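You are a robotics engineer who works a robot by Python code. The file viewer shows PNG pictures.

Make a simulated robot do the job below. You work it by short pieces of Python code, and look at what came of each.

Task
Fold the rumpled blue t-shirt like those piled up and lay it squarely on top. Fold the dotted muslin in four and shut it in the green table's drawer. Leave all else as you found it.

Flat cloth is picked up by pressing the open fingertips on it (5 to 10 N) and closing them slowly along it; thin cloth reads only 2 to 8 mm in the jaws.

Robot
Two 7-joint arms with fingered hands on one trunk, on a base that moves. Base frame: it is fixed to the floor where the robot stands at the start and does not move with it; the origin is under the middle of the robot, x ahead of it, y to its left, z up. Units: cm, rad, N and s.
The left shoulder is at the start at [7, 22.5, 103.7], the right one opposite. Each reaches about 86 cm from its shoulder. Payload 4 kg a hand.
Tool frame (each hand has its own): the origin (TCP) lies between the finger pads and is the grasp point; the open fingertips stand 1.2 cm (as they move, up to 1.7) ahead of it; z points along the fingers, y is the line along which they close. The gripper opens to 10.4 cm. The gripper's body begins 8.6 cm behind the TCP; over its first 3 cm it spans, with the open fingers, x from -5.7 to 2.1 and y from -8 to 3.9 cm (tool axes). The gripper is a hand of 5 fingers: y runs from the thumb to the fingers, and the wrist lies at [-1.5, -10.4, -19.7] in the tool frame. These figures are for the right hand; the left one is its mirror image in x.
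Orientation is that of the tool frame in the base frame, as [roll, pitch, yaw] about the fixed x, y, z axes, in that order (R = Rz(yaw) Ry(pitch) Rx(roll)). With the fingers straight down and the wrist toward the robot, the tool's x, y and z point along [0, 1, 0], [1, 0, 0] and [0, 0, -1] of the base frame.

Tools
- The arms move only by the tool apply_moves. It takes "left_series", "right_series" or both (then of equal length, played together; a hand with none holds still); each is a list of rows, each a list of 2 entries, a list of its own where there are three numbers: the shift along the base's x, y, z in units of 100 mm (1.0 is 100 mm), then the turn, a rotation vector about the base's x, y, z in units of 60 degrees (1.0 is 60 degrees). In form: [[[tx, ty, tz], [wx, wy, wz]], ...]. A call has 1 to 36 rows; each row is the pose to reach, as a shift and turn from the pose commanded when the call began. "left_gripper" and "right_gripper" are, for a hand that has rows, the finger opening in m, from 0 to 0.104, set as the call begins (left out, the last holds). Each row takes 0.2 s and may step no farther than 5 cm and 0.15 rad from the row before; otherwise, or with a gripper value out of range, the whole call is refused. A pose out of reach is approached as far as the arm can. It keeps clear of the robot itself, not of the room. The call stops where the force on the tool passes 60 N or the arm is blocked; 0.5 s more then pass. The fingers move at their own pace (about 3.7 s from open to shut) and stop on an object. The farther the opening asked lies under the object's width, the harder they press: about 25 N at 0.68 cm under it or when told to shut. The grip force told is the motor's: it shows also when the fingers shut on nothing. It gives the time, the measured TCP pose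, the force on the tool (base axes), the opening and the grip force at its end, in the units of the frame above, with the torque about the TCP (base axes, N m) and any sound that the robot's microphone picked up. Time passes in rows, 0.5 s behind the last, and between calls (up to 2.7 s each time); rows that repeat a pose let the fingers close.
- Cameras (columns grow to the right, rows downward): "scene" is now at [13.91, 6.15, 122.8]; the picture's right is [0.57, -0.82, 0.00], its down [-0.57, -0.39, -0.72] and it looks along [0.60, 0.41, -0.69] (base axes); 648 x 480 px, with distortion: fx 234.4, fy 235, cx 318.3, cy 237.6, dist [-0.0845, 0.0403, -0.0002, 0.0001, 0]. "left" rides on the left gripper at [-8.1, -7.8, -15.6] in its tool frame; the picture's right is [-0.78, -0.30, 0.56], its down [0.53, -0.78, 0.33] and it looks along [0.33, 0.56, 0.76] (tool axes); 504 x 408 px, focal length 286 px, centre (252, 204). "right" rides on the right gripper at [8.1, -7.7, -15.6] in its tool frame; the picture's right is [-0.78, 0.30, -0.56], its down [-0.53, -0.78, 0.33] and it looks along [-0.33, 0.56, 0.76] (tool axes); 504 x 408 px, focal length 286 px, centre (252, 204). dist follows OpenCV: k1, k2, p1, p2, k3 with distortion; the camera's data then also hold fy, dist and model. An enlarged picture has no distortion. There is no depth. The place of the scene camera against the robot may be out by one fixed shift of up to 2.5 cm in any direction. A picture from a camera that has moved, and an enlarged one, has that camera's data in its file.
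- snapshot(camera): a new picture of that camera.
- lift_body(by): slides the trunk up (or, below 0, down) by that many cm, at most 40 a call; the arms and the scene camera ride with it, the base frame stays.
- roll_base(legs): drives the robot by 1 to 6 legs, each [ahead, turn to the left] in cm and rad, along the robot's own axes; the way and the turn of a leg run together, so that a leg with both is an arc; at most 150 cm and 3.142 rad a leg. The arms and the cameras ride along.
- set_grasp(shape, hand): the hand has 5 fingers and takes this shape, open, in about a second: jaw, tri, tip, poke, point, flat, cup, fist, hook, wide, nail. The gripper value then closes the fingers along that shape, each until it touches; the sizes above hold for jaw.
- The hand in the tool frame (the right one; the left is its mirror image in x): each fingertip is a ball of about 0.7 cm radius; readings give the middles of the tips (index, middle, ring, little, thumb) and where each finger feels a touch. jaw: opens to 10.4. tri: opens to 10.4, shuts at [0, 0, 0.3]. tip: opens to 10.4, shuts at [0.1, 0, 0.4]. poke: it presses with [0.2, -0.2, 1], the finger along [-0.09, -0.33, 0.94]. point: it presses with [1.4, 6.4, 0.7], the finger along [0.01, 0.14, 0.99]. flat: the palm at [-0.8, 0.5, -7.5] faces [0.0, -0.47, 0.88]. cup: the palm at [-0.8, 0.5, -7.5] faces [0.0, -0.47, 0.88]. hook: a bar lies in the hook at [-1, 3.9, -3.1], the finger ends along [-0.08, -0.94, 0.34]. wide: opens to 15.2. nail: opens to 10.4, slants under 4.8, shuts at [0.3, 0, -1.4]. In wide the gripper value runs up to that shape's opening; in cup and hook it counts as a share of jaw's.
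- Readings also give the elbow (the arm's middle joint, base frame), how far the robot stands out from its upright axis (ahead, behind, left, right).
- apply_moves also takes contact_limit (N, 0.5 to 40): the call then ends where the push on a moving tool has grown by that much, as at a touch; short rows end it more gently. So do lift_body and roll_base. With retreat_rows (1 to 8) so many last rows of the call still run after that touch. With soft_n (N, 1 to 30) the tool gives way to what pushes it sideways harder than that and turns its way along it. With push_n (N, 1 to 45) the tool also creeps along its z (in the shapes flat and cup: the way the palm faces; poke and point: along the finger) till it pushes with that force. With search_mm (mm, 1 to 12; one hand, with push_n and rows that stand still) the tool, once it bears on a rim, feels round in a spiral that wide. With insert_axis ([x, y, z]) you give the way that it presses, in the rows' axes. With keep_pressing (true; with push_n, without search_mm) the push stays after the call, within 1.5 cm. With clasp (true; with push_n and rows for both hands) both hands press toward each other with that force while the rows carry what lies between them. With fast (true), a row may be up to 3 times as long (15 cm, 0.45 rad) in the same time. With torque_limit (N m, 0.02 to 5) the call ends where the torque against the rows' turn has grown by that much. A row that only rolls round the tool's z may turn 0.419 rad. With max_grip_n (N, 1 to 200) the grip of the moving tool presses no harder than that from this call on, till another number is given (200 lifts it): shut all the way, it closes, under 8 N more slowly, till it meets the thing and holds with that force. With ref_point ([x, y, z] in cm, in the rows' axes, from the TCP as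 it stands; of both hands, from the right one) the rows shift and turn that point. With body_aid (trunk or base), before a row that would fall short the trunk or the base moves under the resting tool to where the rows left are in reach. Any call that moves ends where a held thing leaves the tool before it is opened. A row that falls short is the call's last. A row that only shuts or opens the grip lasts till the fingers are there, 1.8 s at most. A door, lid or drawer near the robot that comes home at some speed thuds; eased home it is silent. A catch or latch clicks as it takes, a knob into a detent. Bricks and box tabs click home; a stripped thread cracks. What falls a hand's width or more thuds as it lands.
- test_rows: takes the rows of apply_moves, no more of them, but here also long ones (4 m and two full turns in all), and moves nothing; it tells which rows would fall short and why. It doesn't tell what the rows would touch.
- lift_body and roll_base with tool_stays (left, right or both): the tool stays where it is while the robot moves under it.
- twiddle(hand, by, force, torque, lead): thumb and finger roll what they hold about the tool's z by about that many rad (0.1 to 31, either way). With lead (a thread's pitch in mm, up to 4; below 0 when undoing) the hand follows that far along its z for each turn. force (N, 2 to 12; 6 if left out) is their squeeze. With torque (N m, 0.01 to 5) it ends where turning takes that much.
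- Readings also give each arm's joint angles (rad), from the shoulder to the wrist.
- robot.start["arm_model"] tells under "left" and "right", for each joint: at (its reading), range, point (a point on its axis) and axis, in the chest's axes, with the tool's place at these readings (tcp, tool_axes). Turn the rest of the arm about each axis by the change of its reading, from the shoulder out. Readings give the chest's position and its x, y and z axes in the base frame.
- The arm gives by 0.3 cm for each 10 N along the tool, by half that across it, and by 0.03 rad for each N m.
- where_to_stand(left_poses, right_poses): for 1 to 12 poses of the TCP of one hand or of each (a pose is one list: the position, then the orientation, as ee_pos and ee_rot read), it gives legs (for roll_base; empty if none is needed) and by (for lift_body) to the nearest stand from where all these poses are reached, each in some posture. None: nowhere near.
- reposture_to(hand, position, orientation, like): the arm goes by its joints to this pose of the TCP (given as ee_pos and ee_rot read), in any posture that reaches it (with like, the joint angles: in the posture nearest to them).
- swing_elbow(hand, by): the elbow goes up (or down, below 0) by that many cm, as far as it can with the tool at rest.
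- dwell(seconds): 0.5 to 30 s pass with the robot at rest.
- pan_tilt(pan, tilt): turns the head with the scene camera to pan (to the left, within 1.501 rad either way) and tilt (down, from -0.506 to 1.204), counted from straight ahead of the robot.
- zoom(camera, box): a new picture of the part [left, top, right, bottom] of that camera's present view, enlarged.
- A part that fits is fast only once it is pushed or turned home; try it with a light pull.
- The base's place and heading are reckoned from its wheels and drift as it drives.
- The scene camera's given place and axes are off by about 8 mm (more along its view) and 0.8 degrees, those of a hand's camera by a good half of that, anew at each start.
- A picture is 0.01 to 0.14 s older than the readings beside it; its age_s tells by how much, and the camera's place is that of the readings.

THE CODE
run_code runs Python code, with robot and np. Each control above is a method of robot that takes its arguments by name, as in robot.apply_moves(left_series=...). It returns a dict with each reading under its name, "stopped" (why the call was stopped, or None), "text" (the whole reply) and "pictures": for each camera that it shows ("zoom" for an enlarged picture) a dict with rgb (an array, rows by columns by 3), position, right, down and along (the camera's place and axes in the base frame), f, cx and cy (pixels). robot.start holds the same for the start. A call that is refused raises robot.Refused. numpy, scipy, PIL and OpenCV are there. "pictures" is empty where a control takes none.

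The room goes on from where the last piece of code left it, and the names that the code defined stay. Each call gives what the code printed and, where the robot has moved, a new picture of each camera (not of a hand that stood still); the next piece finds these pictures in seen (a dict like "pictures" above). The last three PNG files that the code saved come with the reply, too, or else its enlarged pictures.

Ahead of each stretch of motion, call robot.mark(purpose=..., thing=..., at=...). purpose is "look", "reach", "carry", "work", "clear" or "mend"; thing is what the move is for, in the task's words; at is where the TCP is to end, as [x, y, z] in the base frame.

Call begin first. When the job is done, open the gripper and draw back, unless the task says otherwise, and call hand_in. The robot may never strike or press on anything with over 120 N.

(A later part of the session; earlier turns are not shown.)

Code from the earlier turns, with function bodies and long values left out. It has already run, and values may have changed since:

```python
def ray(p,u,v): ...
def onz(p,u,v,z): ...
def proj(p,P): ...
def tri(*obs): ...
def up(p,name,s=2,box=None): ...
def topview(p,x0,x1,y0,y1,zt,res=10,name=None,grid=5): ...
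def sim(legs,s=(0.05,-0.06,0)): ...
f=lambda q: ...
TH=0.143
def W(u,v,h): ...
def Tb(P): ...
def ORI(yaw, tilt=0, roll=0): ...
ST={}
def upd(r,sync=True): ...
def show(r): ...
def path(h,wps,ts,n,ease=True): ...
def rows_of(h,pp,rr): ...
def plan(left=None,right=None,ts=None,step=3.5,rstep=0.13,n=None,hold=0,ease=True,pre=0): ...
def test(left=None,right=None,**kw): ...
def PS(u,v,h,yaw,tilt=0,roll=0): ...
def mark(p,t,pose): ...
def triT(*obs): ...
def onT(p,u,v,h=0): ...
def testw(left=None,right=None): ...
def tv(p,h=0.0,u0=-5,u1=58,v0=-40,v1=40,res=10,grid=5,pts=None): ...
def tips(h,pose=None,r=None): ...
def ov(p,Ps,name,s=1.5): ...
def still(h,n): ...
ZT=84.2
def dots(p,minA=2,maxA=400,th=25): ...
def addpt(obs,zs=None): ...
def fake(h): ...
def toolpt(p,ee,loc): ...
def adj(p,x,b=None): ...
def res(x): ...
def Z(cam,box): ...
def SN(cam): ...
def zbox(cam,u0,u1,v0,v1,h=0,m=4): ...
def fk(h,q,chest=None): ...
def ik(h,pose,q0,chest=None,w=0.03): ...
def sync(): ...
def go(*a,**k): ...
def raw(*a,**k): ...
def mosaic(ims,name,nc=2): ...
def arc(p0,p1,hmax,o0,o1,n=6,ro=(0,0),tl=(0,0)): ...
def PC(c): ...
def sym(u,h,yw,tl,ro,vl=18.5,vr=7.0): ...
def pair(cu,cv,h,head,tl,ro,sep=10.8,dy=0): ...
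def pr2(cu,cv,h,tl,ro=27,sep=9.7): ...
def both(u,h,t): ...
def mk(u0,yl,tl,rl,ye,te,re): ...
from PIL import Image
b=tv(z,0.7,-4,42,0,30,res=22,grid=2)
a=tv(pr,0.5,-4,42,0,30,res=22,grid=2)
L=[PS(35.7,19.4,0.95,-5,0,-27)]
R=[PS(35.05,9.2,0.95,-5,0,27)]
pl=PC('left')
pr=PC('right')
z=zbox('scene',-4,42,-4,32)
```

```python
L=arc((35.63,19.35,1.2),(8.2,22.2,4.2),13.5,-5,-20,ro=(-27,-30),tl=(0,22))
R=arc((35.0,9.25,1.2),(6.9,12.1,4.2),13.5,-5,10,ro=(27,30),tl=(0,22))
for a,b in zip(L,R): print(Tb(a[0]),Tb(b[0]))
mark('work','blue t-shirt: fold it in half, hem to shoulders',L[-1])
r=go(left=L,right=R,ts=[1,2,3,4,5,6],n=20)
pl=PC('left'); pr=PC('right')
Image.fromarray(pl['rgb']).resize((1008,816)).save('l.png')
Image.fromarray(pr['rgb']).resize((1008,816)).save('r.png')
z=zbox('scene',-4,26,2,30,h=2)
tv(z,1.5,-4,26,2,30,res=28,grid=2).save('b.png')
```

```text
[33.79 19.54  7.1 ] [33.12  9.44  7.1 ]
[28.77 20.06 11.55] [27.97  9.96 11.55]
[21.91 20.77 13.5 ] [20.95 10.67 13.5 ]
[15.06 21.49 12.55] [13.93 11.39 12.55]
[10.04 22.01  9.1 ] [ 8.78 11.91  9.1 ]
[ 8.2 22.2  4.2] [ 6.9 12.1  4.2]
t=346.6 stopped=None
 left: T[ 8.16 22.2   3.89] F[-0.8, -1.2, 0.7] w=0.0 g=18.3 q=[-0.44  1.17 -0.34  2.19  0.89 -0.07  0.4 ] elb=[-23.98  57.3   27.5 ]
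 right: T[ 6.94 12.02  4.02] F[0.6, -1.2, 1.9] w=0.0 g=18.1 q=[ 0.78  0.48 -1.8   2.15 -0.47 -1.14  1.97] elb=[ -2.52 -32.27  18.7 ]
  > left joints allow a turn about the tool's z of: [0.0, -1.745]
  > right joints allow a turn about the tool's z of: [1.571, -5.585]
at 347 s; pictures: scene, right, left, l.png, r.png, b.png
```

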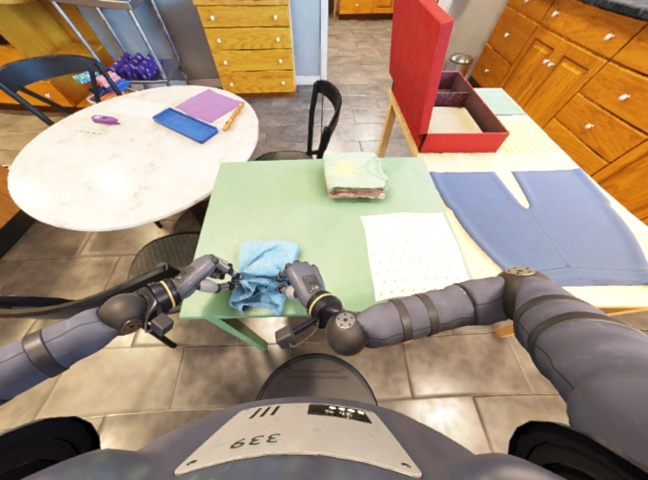

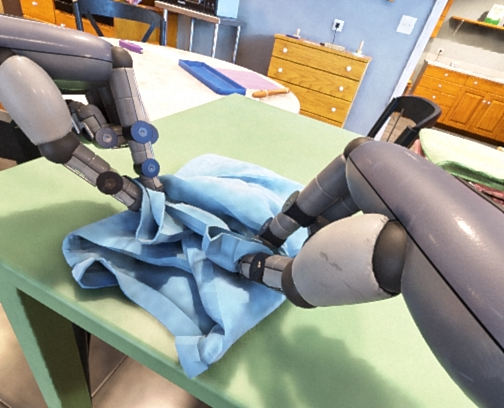

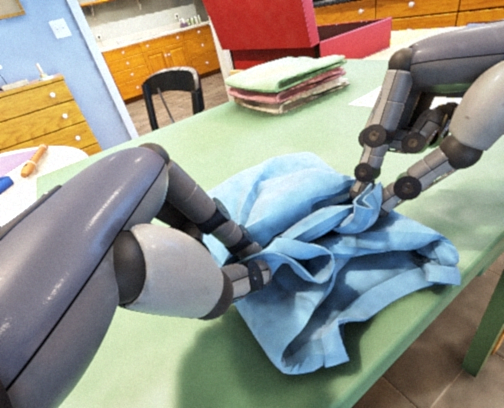

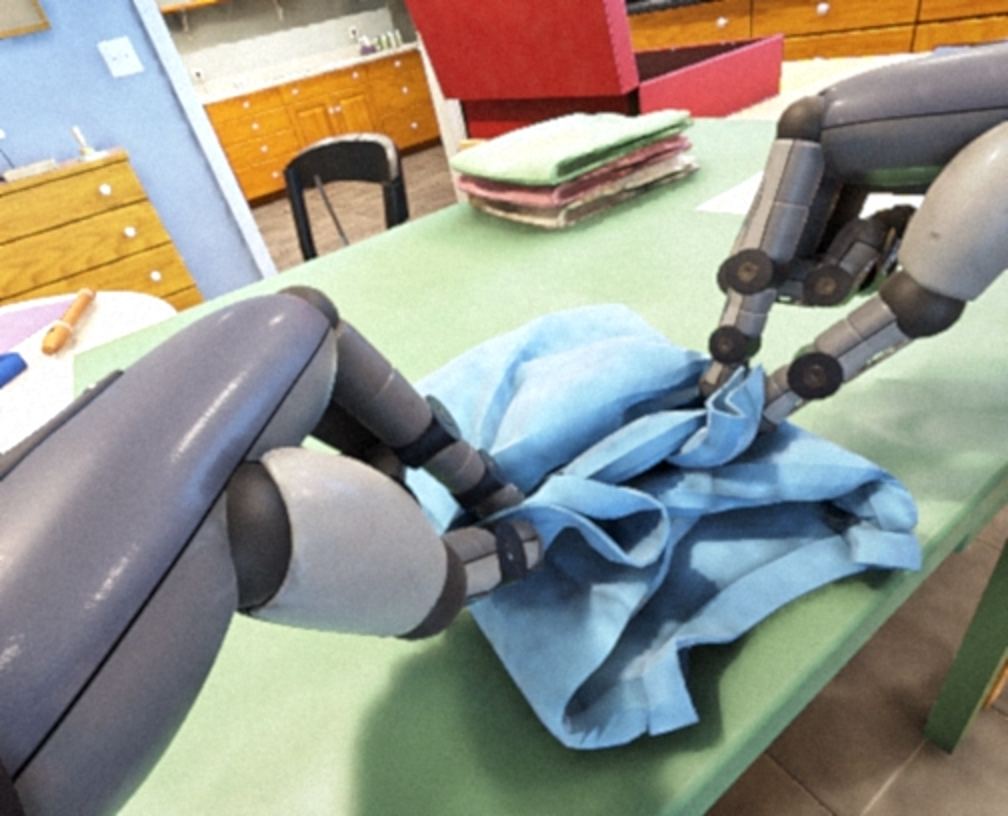

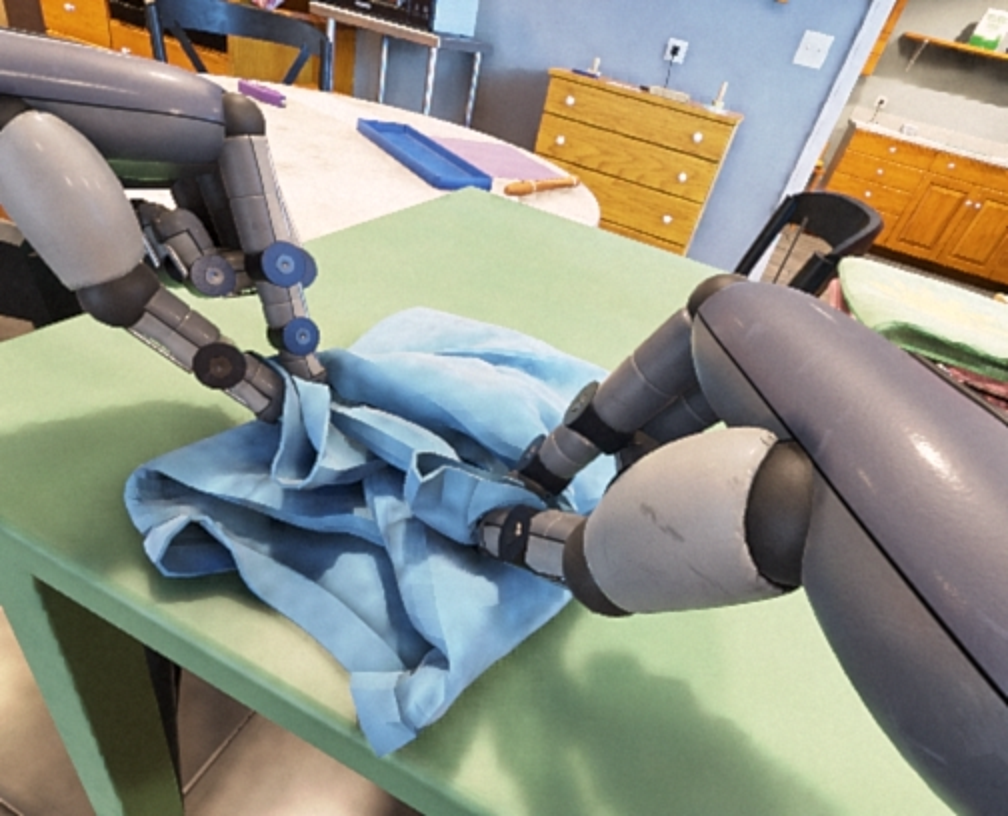

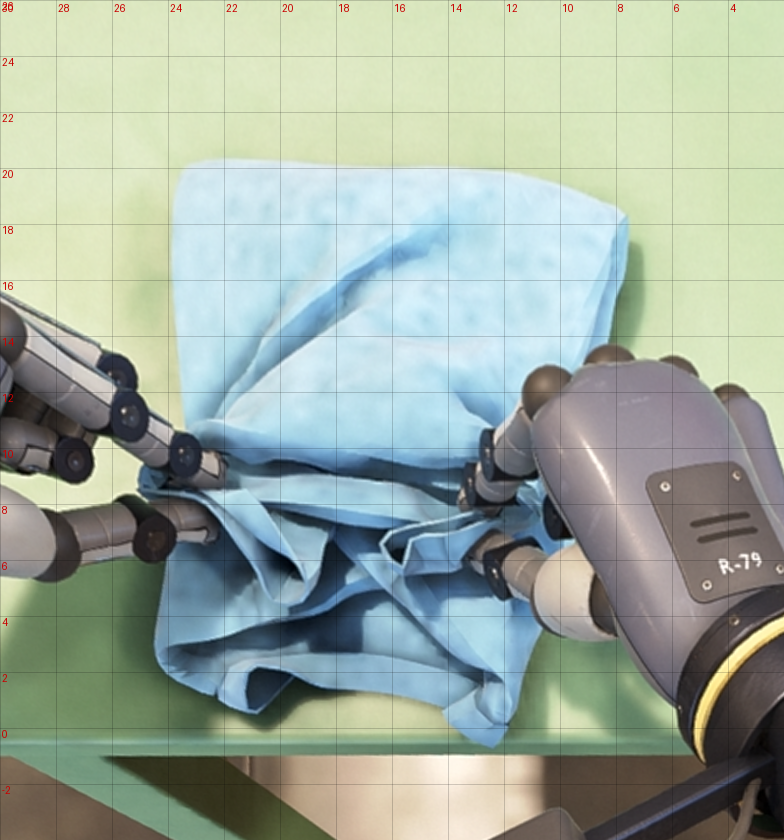

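```python
L=[PS(6.6,22.4,3.7,-20,18,-30),PS(4.2,22.7,3.4,-20,12,-30),PS(1.6,23.0,3.4,-20,8,-30),PS(1.5,23.0,6.5,-20,8,-30),PS(5,22.4,8,-20,6,-30)]
R=[PS(5.3,12.2,3.7,10,18,30),PS(2.9,12.4,3.4,10,12,30),PS(0.3,12.6,3.4,10,8,30),PS(0.2,12.6,6.5,10,8,30),PS(3.8,12.2,8,10,6,30)]
mark('clear','blue t-shirt: let go of the hem',L[-1])
r=go(left=L,right=R,ts=[1,2,3,4,5],n=13,lg=2.4,rg=2.4)
pl=PC('left'); pr=PC('right')
Image.fromarray(pl['rgb']).resize((1008,816)).save('l.png')
Image.fromarray(pr['rgb']).resize((1008,816)).save('r.png')
z=zbox('scene',-4,26,2,30,h=2)
tv(z,1.5,-4,26,2,30,res=28,grid=2).save('b.png')
```

```text
t=349.8 stopped=None
 left: T[ 5.02 22.34  8.03] F[-1.4, -0.8, 0.4] w=2.36 g=0.1 q=[-0.56  1.29 -0.09  2.39  0.95 -0.43  0.64] elb=[-23.06  58.79  31.5 ]
 right: T[ 3.83 12.23  8.04] F[-0.3, -1.9, 2.5] w=2.18 g=0.0 q=[ 0.86  0.45 -1.68  2.31  0.02 -1.3   1.85] elb=[ -0.16 -31.3   20.5 ]
  > left joints allow a turn about the tool's z of: [0.175, -0.349]
  > right joints allow a turn about the tool's z of: [1.396, -5.236]
at 350 s; pictures: scene, right, left, l.png, r.png, b.png
```

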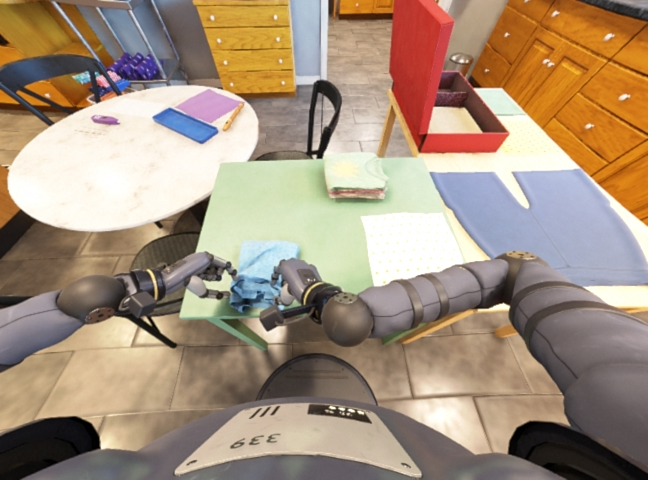

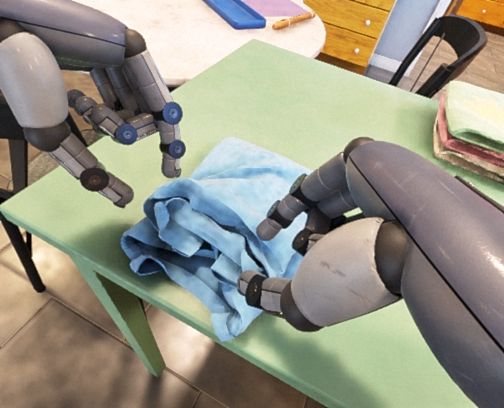

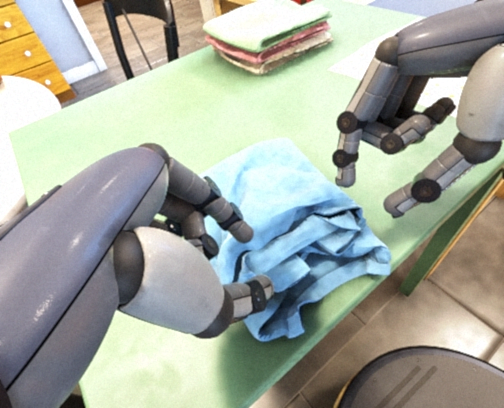

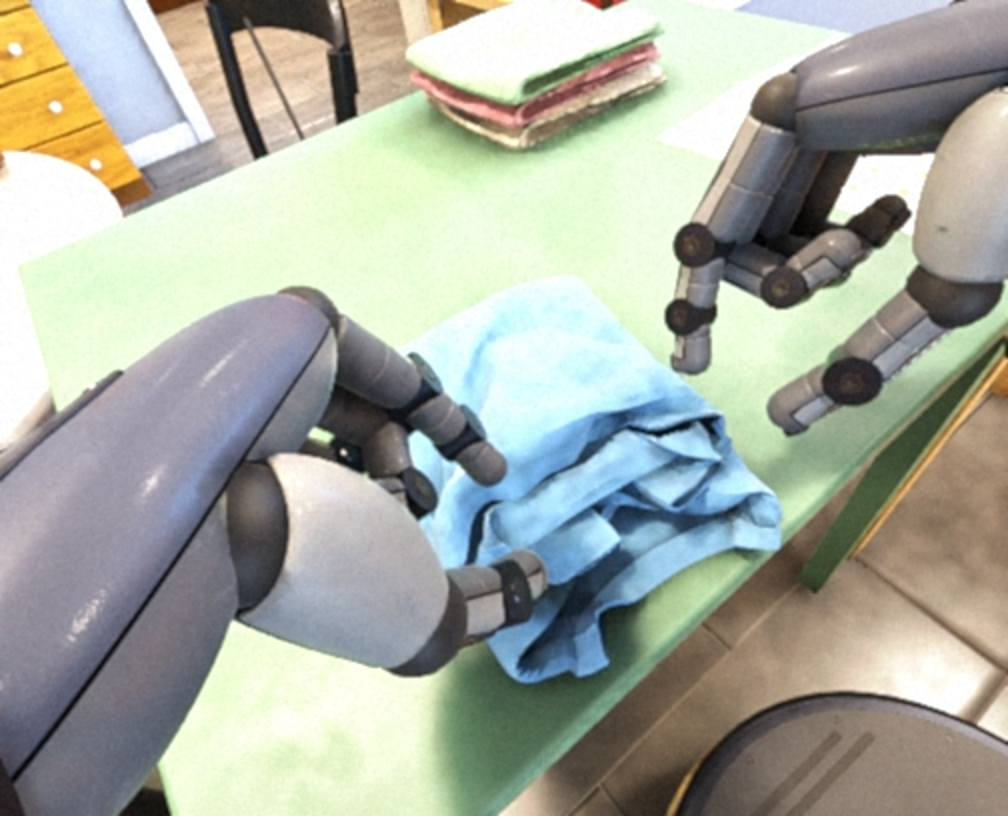

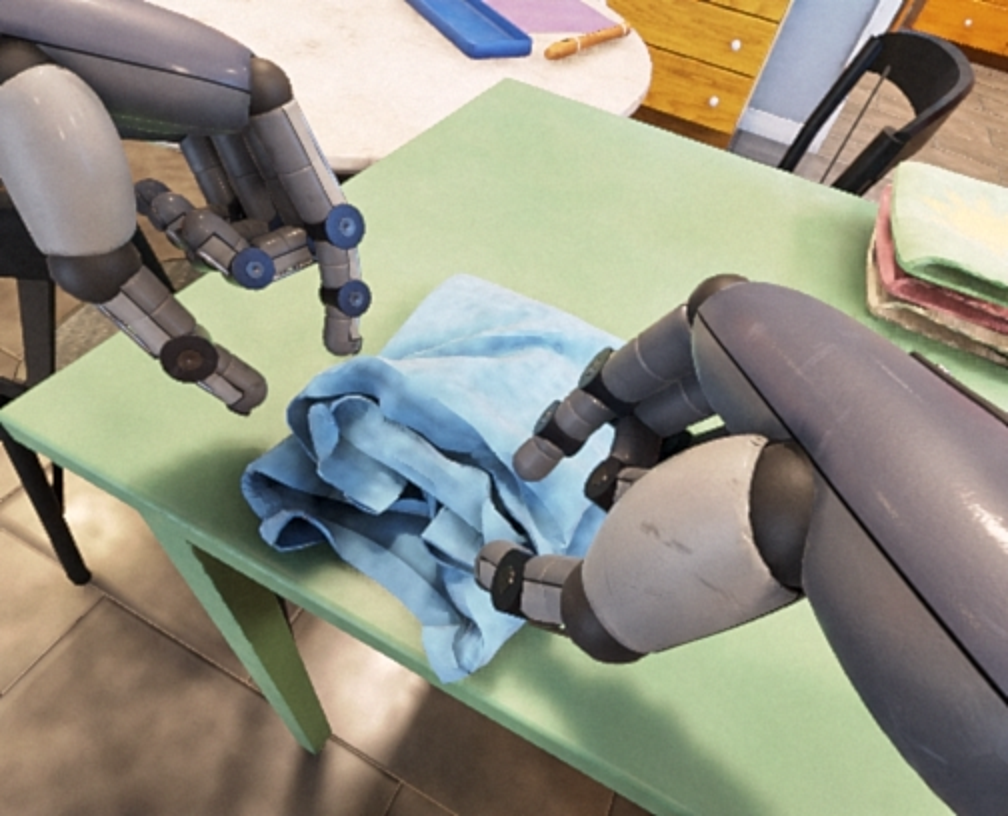

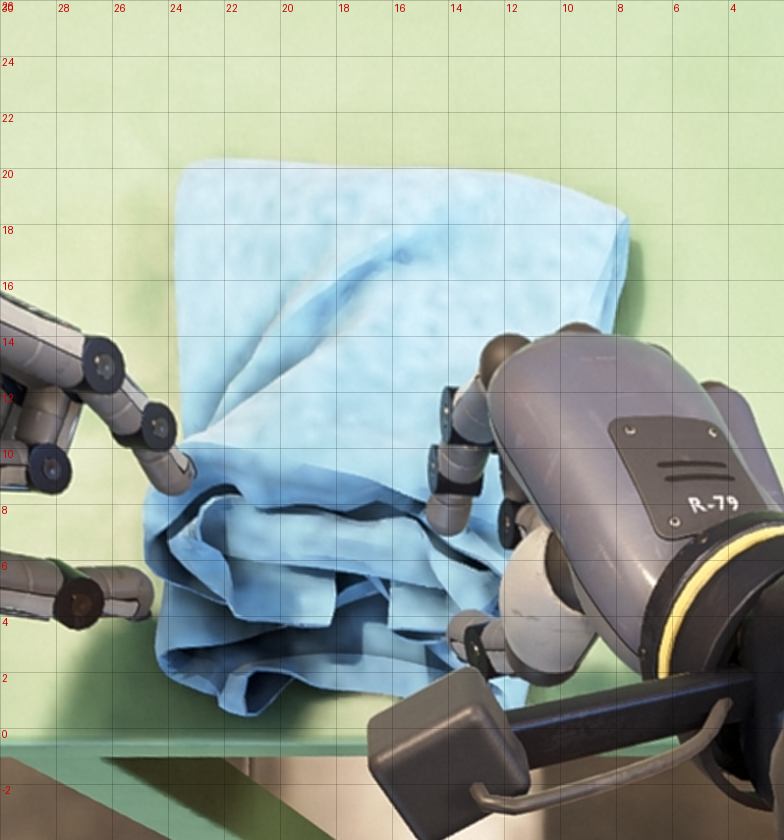

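```python
zl=Z('left',[200,160,410,350]); zr=Z('right',[105,160,315,350])
Image.fromarray(zl['rgb']).resize((1008,816)).save('l.png')
Image.fromarray(zr['rgb']).resize((1008,816)).save('r.png')
mosaic([tv(zl,3,-2,16,8,27,res=34,grid=1),tv(zr,3,-2,16,8,27,res=34,grid=1)],'m.png')
```

```text
at 350 s; pictures: l.png, r.png, m.png
```

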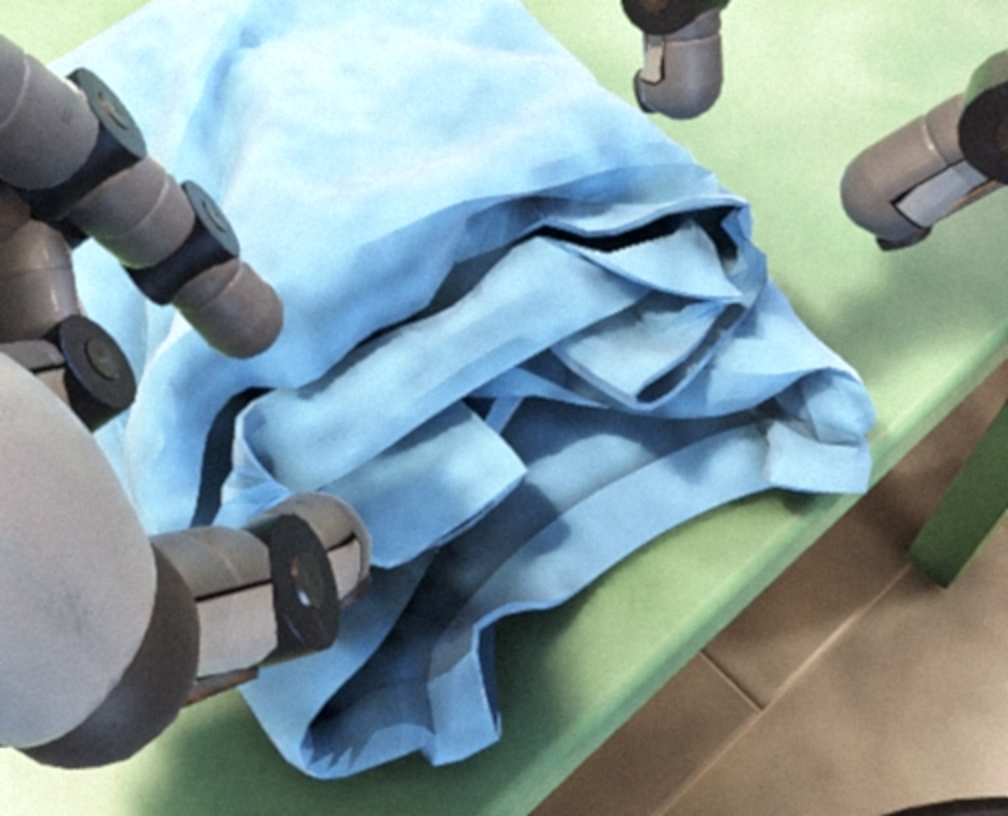

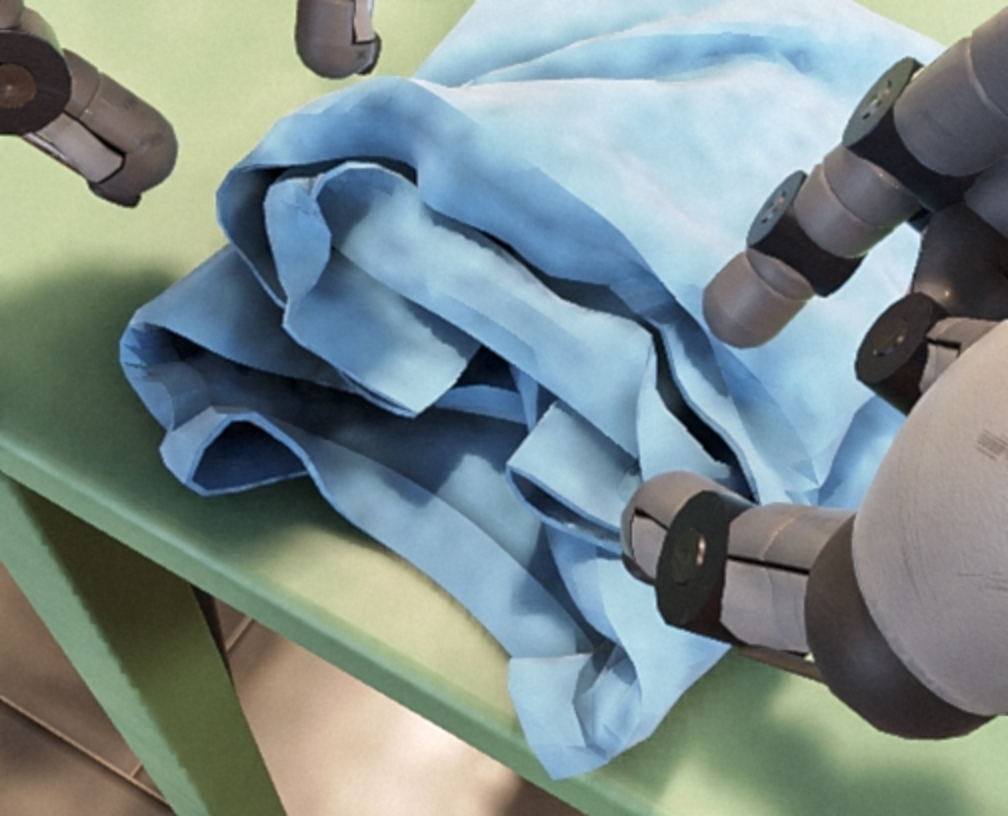

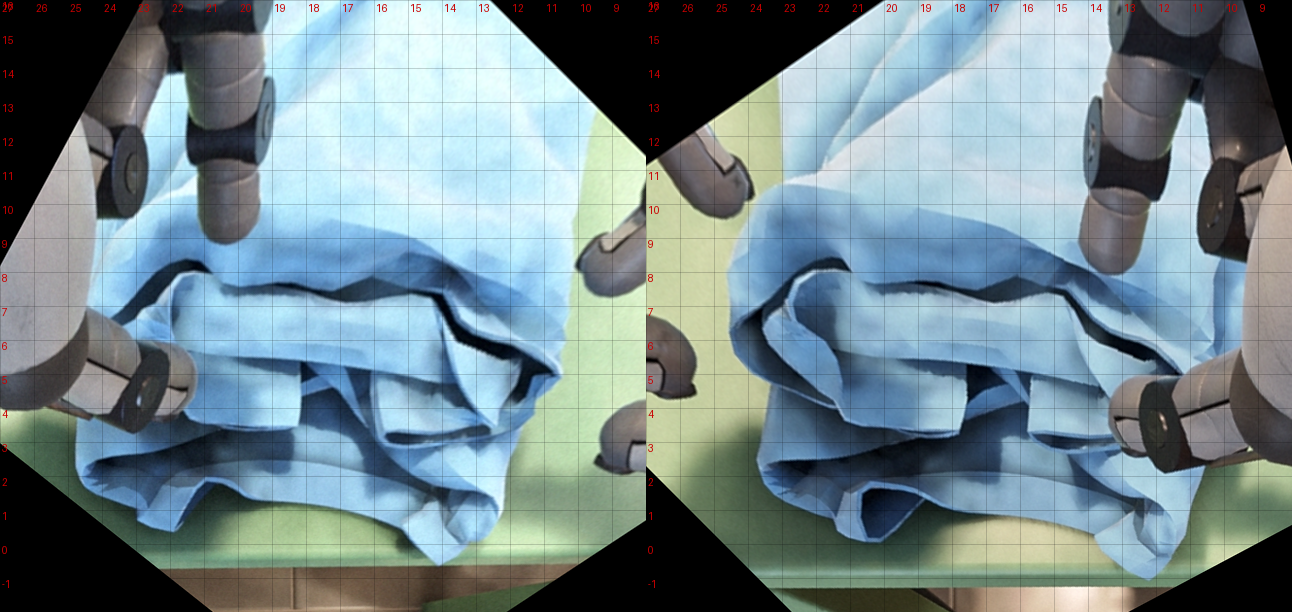

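```python
from scipy.spatial.transform import Rotation as Rot
print(ST['robot x, y, heading'], ST['stands out'], ST['chest position'], ST['trunk travel left (down, up)'])
def baseT():
    x,y,hd=ST['robot x, y, heading']; t=Tb(np.array([x,y,ZT])); return t[0],t[1],np.degrees(hd-TH)
print(baseT())
def eq(pose,ub,vb,hd,dz=0):
    # pose as it would be relative to a base at T(ub,vb,hd), expressed for the present base
    x,y,h0=ST['robot x, y, heading']; B1=W(ub,vb,0); a=h0-(TH+np.radians(hd))
    Rz=Rot.from_rotvec([0,0,a]); p=np.array(pose[0],float)
    q=Rz.apply(p-np.array([B1[0],B1[1],0]))+np.array([x,y,-dz])
    return (q,Rz*pose[1])
RT=Rot.from_rotvec([0,0,TH])
def HG(u,v,h,psi,beta,head=-90):
    # hanging/laying pose: cloth normal heading 'head', side lean psi, cloth leaves beta from the vertical toward the thumb side
    p,R=PS(u,v,h,head,0,psi)
    ax=RT.apply([-np.sin(np.radians(head)),np.cos(np.radians(head)),0])
    return (p,Rot.from_rotvec(ax*np.radians(beta))*R)
def wr(hand,pose):
    return Tb(pose[0]+pose[1].apply([-1.5 if hand=='right' else 1.5,-10.4,-19.7]))
for ps_,b in ((50,0),(50,45),(15,20)):
    p=HG(40,-17,7.5,ps_,b); print(ps_,b,wr('right',p), RT.inv().apply(p[1].apply([0,0,1])).round(2), RT.inv().apply(p[1].apply([0,1,0])).round(2))
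print(testw(left=[PS(-0.6,22.3,0.3,10,45)],right=[PS(-0.6,12.7,0.3,60,45)]))
```

```text
[26.59, 50.88, 0.107] [38.0, 27.0, 62.0, 41.0] [26.57, 50.97, 124.75] [-74.3, 19.7]
(np.float64(-28.92817262135054), np.float64(4.751139735826015), np.float64(-2.062648062470963))
Traceback (most recent call last):
  File "code142", line 22, in <module>
    p=HG(40,-17,7.5,ps_,b); print(ps_,b,wr('right',p), RT.inv().apply(p[1].apply([0,0,1])).round(2), RT.inv().apply(p[1].apply([0,1,0])).round(2))
  File "code142", line 16, in HG
    p,R=PS(u,v,h,head,0,psi)
        ~~^^^^^^^^^^^^^^^^^^
  File "code12", line 74, in PS
    def PS(u,v,h,yaw,tilt=0,roll=0): return (W(u,v,h),ORI(yaw,tilt,roll))
                                             ~^^^^^^^
  File "code12", line 6, in W
    def W(u,v,h): return TO+RT@np.array([u,v,0])+np.array([0,0,ZT+h])
                            ~~^~~~~~~~~~~~~~~~~~
ValueError: matmul: Input operand 0 does not have enough dimensions (has 0, gufunc core with signature (n?,k),(k,m?)->(n?,m?) requires 1)
at 350 s; pictures: none, as the robot has not moved
```

```python
RTr=Rot.from_rotvec([0,0,TH]); RT=RTr.as_matrix()
print(Tb(np.array(ST['left_ee_pos'])), baseT())
def HG(u,v,h,psi,beta,head=-90):
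    p,R=PS(u,v,h,head,0,psi)
    ax=RTr.apply([-np.sin(np.radians(head)),np.cos(np.radians(head)),0])
    return (p,Rot.from_rotvec(ax*np.radians(beta))*R)
for ps_,b in ((50,0),(50,45),(15,20)):
    p=HG(40,-17,7.5,ps_,b); print(ps_,b,wr('right',p), RTr.inv().apply(p[1].apply([0,0,1])).round(2), RTr.inv().apply(p[1].apply([0,1,0])).round(2))
print(testw(left=[PS(-0.6,22.3,0.3,10,45)],right=[PS(-0.6,12.7,0.3,60,45)]))
```

```text
[ 5.02 22.34  8.03] (np.float64(-28.92817262135054), np.float64(4.751139735826015), np.float64(-2.062648062470963))
50 0 [23.94 -6.6  19.01] [ 0.77 -0.   -0.64] [-0. -1. -0.]
50 45 [ 23.94 -17.79  23.  ] [ 0.77  0.45 -0.45] [ 0.   -0.71 -0.71]
15 20 [ 33.45 -13.6   28.57] [ 0.26  0.33 -0.91] [ 0.   -0.94 -0.34]
every row is in reach
None
at 350 s; pictures: scene
```

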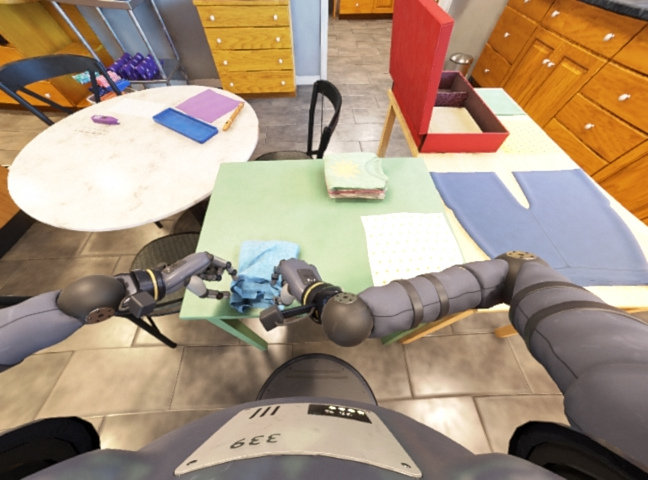

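```python
def two(cu,cv,h,head,psL,psR,bL,bR,sep=9.6):
    a=np.radians(head); l=np.array([-np.sin(a),np.cos(a)])*sep/2
    return HG(cu+l[0],cv+l[1],h,psL,bL,head),HG(cu-l[0],cv-l[1],h,psR,bR,head)
def seq(psL,psR,bL,bR,B):
    S=[(PS(-0.6,22.3,0.3,psL,45),PS(-0.6,12.7,0.3,psR,45))]
    S.append(two(6,17.5,12,0,psL,psR,-20,-20))
    S.append(two(14,15,22,-10,psL,psR,0,0))
    S2=[two(36,4,23,-55,psL,psR,0,0),two(44.7,-3,20.5,-90,psL,psR,0,0),two(44.7,-12,17,-90,psL,psR,bL/2,bR/2),two(44.7,-17,7.5,-90,psL,psR,bL,bR),two(44.7,-23,8,-90,psL,psR,bL-15,bR-15)]
    S+= [(eq(a,*B),eq(b,*B)) for a,b in S2]
    return S
for (psL,psR,bL,bR,B) in [(10,60,20,45,(-17,0,-15)),(0,50,15,45,(-17,0,-15)),(10,60,20,45,(-20,0,-15)),(10,55,10,30,(-20,0,-20))]:
    S=seq(psL,psR,bL,bR,B); print('---',psL,psR,bL,bR,B)
    try: testw(left=[s[0] for s in S],right=[s[1] for s in S])
    except Exception as e: print('ERR',e)
```

```text
--- 10 60 20 45 (-17, 0, -15)
left hand would fall short: row 2, 3, 4, 5, 6, 7, 8 (row 2: joint 4 at its end (1 is at the shoulder); short by 5.9 cm and 0.209 rad; another posture of the arm reaches the last pose; with body_aid the robot looks for a place from which the rows are in reach)
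--- 0 50 15 45 (-17, 0, -15)
left hand would fall short: row 2, 3, 4, 5, 6, 7, 8 (row 2: joint 4 at its end (1 is at the shoulder); short by 6.5 cm and 0.209 rad; the last pose is in reach with the trunk moved by -10.0 cm; with body_aid the robot looks for a place from which the rows are in reach)
right hand would fall short: row 5 (row 5: joint 6, 7 at its end (1 is at the shoulder); short by 2.3 cm and 0.157 rad; another posture of the arm reaches the last pose; with body_aid the robot looks for a place from which the rows are in reach)
--- 10 60 20 45 (-20, 0, -15)
left hand would fall short: row 2, 3, 4, 5, 6, 7, 8 (row 2: joint 4 at its end (1 is at the shoulder); short by 5.9 cm and 0.209 rad; no clear posture reaches the last pose from here; it does with the base 10.0 cm ahead and 0.0 to the left; it does with the tool turned by [0.192, -0.489, -0.052] rad about the base axes; with body_aid the robot looks for a place from which the rows are in reach)
--- 10 55 10 30 (-20, 0, -20)
left hand would fall short: row 2, 3, 4, 5, 6, 7, 8 (row 2: joint 4 at its end (1 is at the shoulder); short by 5.9 cm and 0.209 rad; another posture of the arm reaches the last pose; with body_aid the robot looks for a place from which the rows are in reach)
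at 350 s; pictures: scene
```

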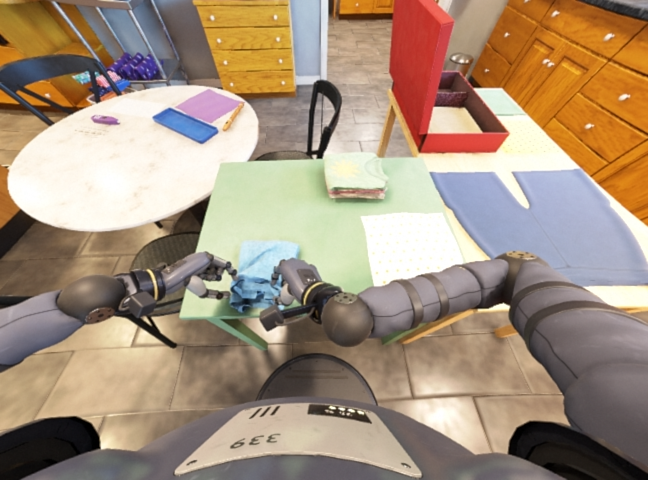

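```python
def seq(psL,psR,bL,bR,B0,B,dz=0):
    S0=[(PS(10,21.5,3,-10,0,-28),PS(9,12,3,5,0,28)),(PS(-0.6,22.3,0.3,psL,45),PS(-0.6,12.7,0.3,psR,45))]
    S0.append(two(5,17.5,11,0,psL,psR,-25,-25))
    S0.append(two(14,14,21,-15,psL,psR,0,0))
    S=[(eq(a,*B0),eq(b,*B0)) for a,b in S0]
    S2=[two(40,0,23,-60,psL,psR,0,0),two(44.7,-3,20.5,-90,psL,psR,0,0),two(44.7,-12,17,-90,psL,psR,bL/2,bR/2),two(44.7,-17,7.5,-90,psL,psR,bL,bR),two(44.7,-22,8,-90,psL,psR,bL-15,bR-15)]
    S+= [(eq(a,*B,dz),eq(b,*B,dz)) for a,b in S2]
    return S
B0=(-40,5.15,-2.06)
for (psL,psR,bL,bR,B) in [(10,60,20,45,(-17,0,-15)),(0,50,15,45,(-17,0,-15)),(10,60,15,45,(-17,-2,-25)),(10,55,10,30,(-19,-2,-25))]:
    S=seq(psL,psR,bL,bR,B0,B); print('---',psL,psR,bL,bR,B)
    try: testw(left=[s[0] for s in S],right=[s[1] for s in S])
    except Exception as e: print('ERR',e)
```

```text
--- 10 60 20 45 (-17, 0, -15)
every row is in reach
--- 0 50 15 45 (-17, 0, -15)
left hand would fall short: row 8, 9 (row 8: the arm is stretched; short by 1.5 cm and 0.017 rad; the last pose is in reach with the trunk moved by -5.0 cm; with body_aid the robot looks for a place from which the rows are in reach)
right hand would fall short: row 6 (row 6: joint 6, 7 at its end (1 is at the shoulder); short by 0.9 cm and 0.105 rad; another posture of the arm reaches the last pose; with body_aid the robot looks for a place from which the rows are in reach)
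--- 10 60 15 45 (-17, -2, -25)
right hand would fall short: row 6 (row 6: the arm would meet the robot's body; short by 2.2 cm and 0.244 rad; another posture of the arm reaches the last pose; with body_aid the robot looks for a place from which the rows are in reach)
--- 10 55 10 30 (-19, -2, -25)
right hand would fall short: row 6 (row 6: the arm would meet the robot's body; short by 2.2 cm and 0.244 rad; another posture of the arm reaches the last pose; with body_aid the robot looks for a place from which the rows are in reach)
at 350 s; pictures: scene
```

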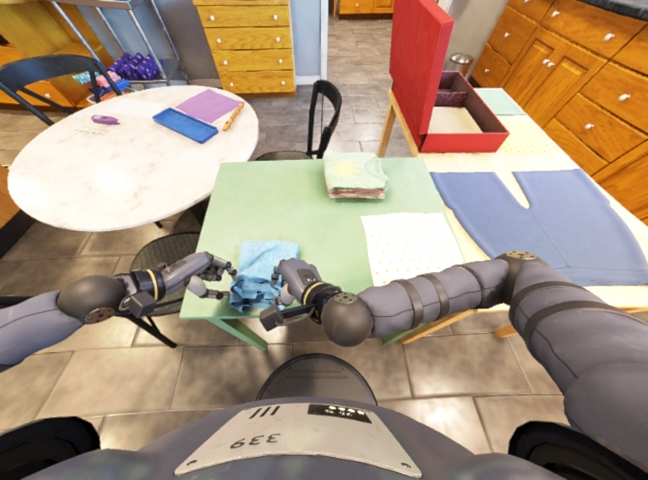

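```python
L=[PS(9,21.6,7,-14,2,-29),PS(11.6,21.2,3.2,-10,0,-28)]
R=[PS(7.8,11.9,7,7,2,29),PS(10.6,11.6,3.2,5,0,28)]
mark('reach','blue t-shirt: slide it to the table edge to get under it',L[-1])
r=robot.roll_base(legs=[[-11,0]],tool_stays='both'); upd(r); show(r); sync()
print(baseT())
r=go(left=L,right=R,ts=[1,2],n=6)
r=go(left=[PS(11.6,21.2,1.35,-10,0,-28)],right=[PS(10.6,11.6,1.35,5,0,28)],n=4,contact_limit=6)
pl=PC('left'); pr=PC('right')
mosaic([Image.fromarray(pl['rgb']),Image.fromarray(pr['rgb'])],'m.png')
```

```text
t=352.4 stopped=None
 left: T[ 5.   22.37  8.04] F[-0.6, -2.7, 0.0] w=2.36 g=0.0 q=[ 0.1   1.05 -0.42  2.09  1.21 -0.7   0.38] elb=[-27.46  55.58  23.8 ]
 right: T[ 3.79 12.28  8.07] F[0.1, -0.9, 1.7] w=2.18 g=0.0 q=[ 1.02  0.47 -1.6   2.05  0.25 -1.01  1.76] elb=[ -8.42 -31.82  24.8 ]
(np.float64(-39.810250801666996), np.float64(5.024771746892781), np.float64(-2.1199438419840453))
t=354.1 stopped=None
 left: T[11.75 21.22  3.13] F[-1.0, -1.3, 1.0] w=2.36 g=0.1 q=[ 0.29  0.81 -0.54  1.87  0.94 -0.88  0.58] elb=[-22.77  50.26  18.5 ]
 right: T[10.7  11.62  3.11] F[-0.2, -1.2, 1.1] w=2.18 g=0.0 q=[ 1.04  0.4  -1.59  1.74  0.42 -0.89  1.7 ] elb=[ -7.17 -29.48  24.8 ]
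  > left joints allow a turn about the tool's z of: [3.142, -2.618]
  > right joints allow a turn about the tool's z of: [2.443, -6.283]
t=355.8 stopped=stopped in row 4 (left hand): the force on the tool changed by as much as was asked; the commanded pose now lies on the row's line, as far along as the tool got
 left: T[11.54 21.16  1.96] F[0.5, -1.2, 5.0] w=2.47 g=0.0 q=[ 0.27  0.8  -0.55  1.85  0.94 -0.85  0.56] elb=[-23.09  50.1   18.1 ]
 right: T[10.59 11.62  2.02] F[-0.3, -0.8, 4.3] w=2.45 g=0.0 q=[ 1.02  0.39 -1.59  1.72  0.4  -0.88  1.69] elb=[ -7.43 -29.14  24.2 ]
  > left joints allow a turn about the tool's z of: [3.142, -2.618]
  > right joints allow a turn about the tool's z of: [2.443, -6.109]
  > stopped in row 4 (left hand): the force on the tool changed by as much as was asked; the commanded pose now lies on the row's line, as far along as the tool got
at 356 s; pictures: scene, right, left, m.png
```

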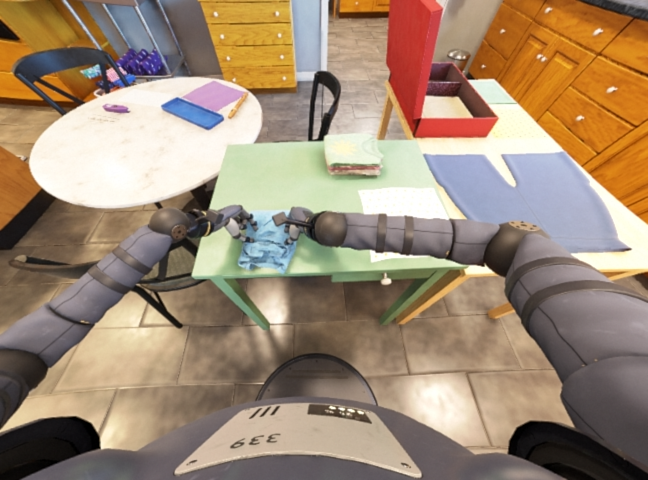

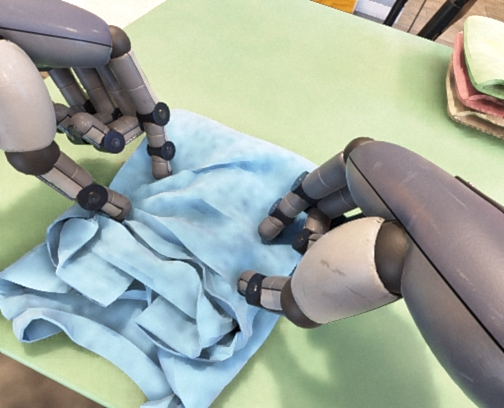

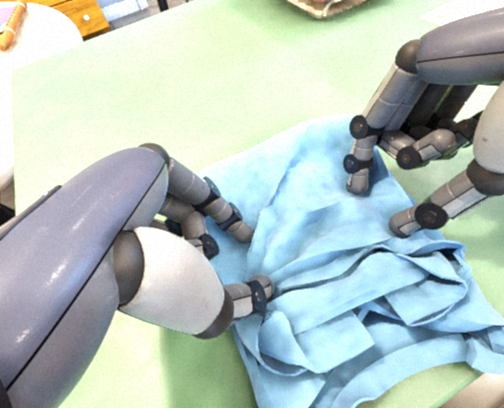

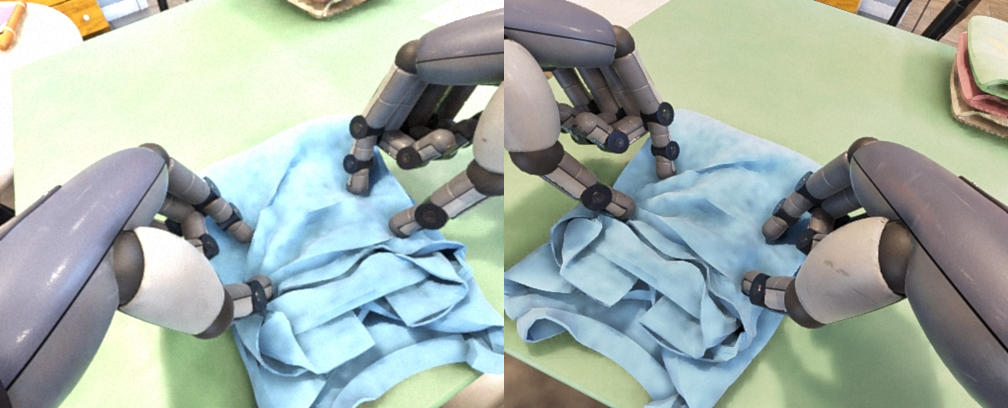

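```python
L=[PS(5.9,20.9,1.85,-4,0,-28)]; R=[PS(6.0,11.3,1.85,11,0,28)]
mark('work','blue t-shirt: slide it to the table edge to get under it',L[-1])
r=go(left=L,right=R,n=7)
pl=PC('left'); pr=PC('right')
Image.fromarray(pl['rgb']).resize((1008,816)).save('l.png')
Image.fromarray(pr['rgb']).resize((1008,816)).save('r.png')
z=zbox('scene',-10,18,3,28,h=1)
Image.fromarray(z['rgb']).resize((972,720)).save('s.png')
```

```text
t=358.0 stopped=None
 left: T[ 5.96 20.89  1.87] F[1.1, -1.4, 1.9] w=2.82 g=0.1 q=[ 0.04  0.83 -0.45  2.07  0.68 -0.86  0.83] elb=[-28.41  51.07  17.7 ]
 right: T[ 6.08 11.26  2.02] F[1.7, 0.1, 3.7] w=2.41 g=0.0 q=[ 0.99  0.45 -1.61  1.85  0.37 -0.89  1.66] elb=[ -8.6  -30.99  23.7 ]
  > left joints allow a turn about the tool's z of: [0.524, -2.269]
  > right joints allow a turn about the tool's z of: [2.269, -6.109]
at 359 s; pictures: scene, right, left, l.png, r.png, s.png
```

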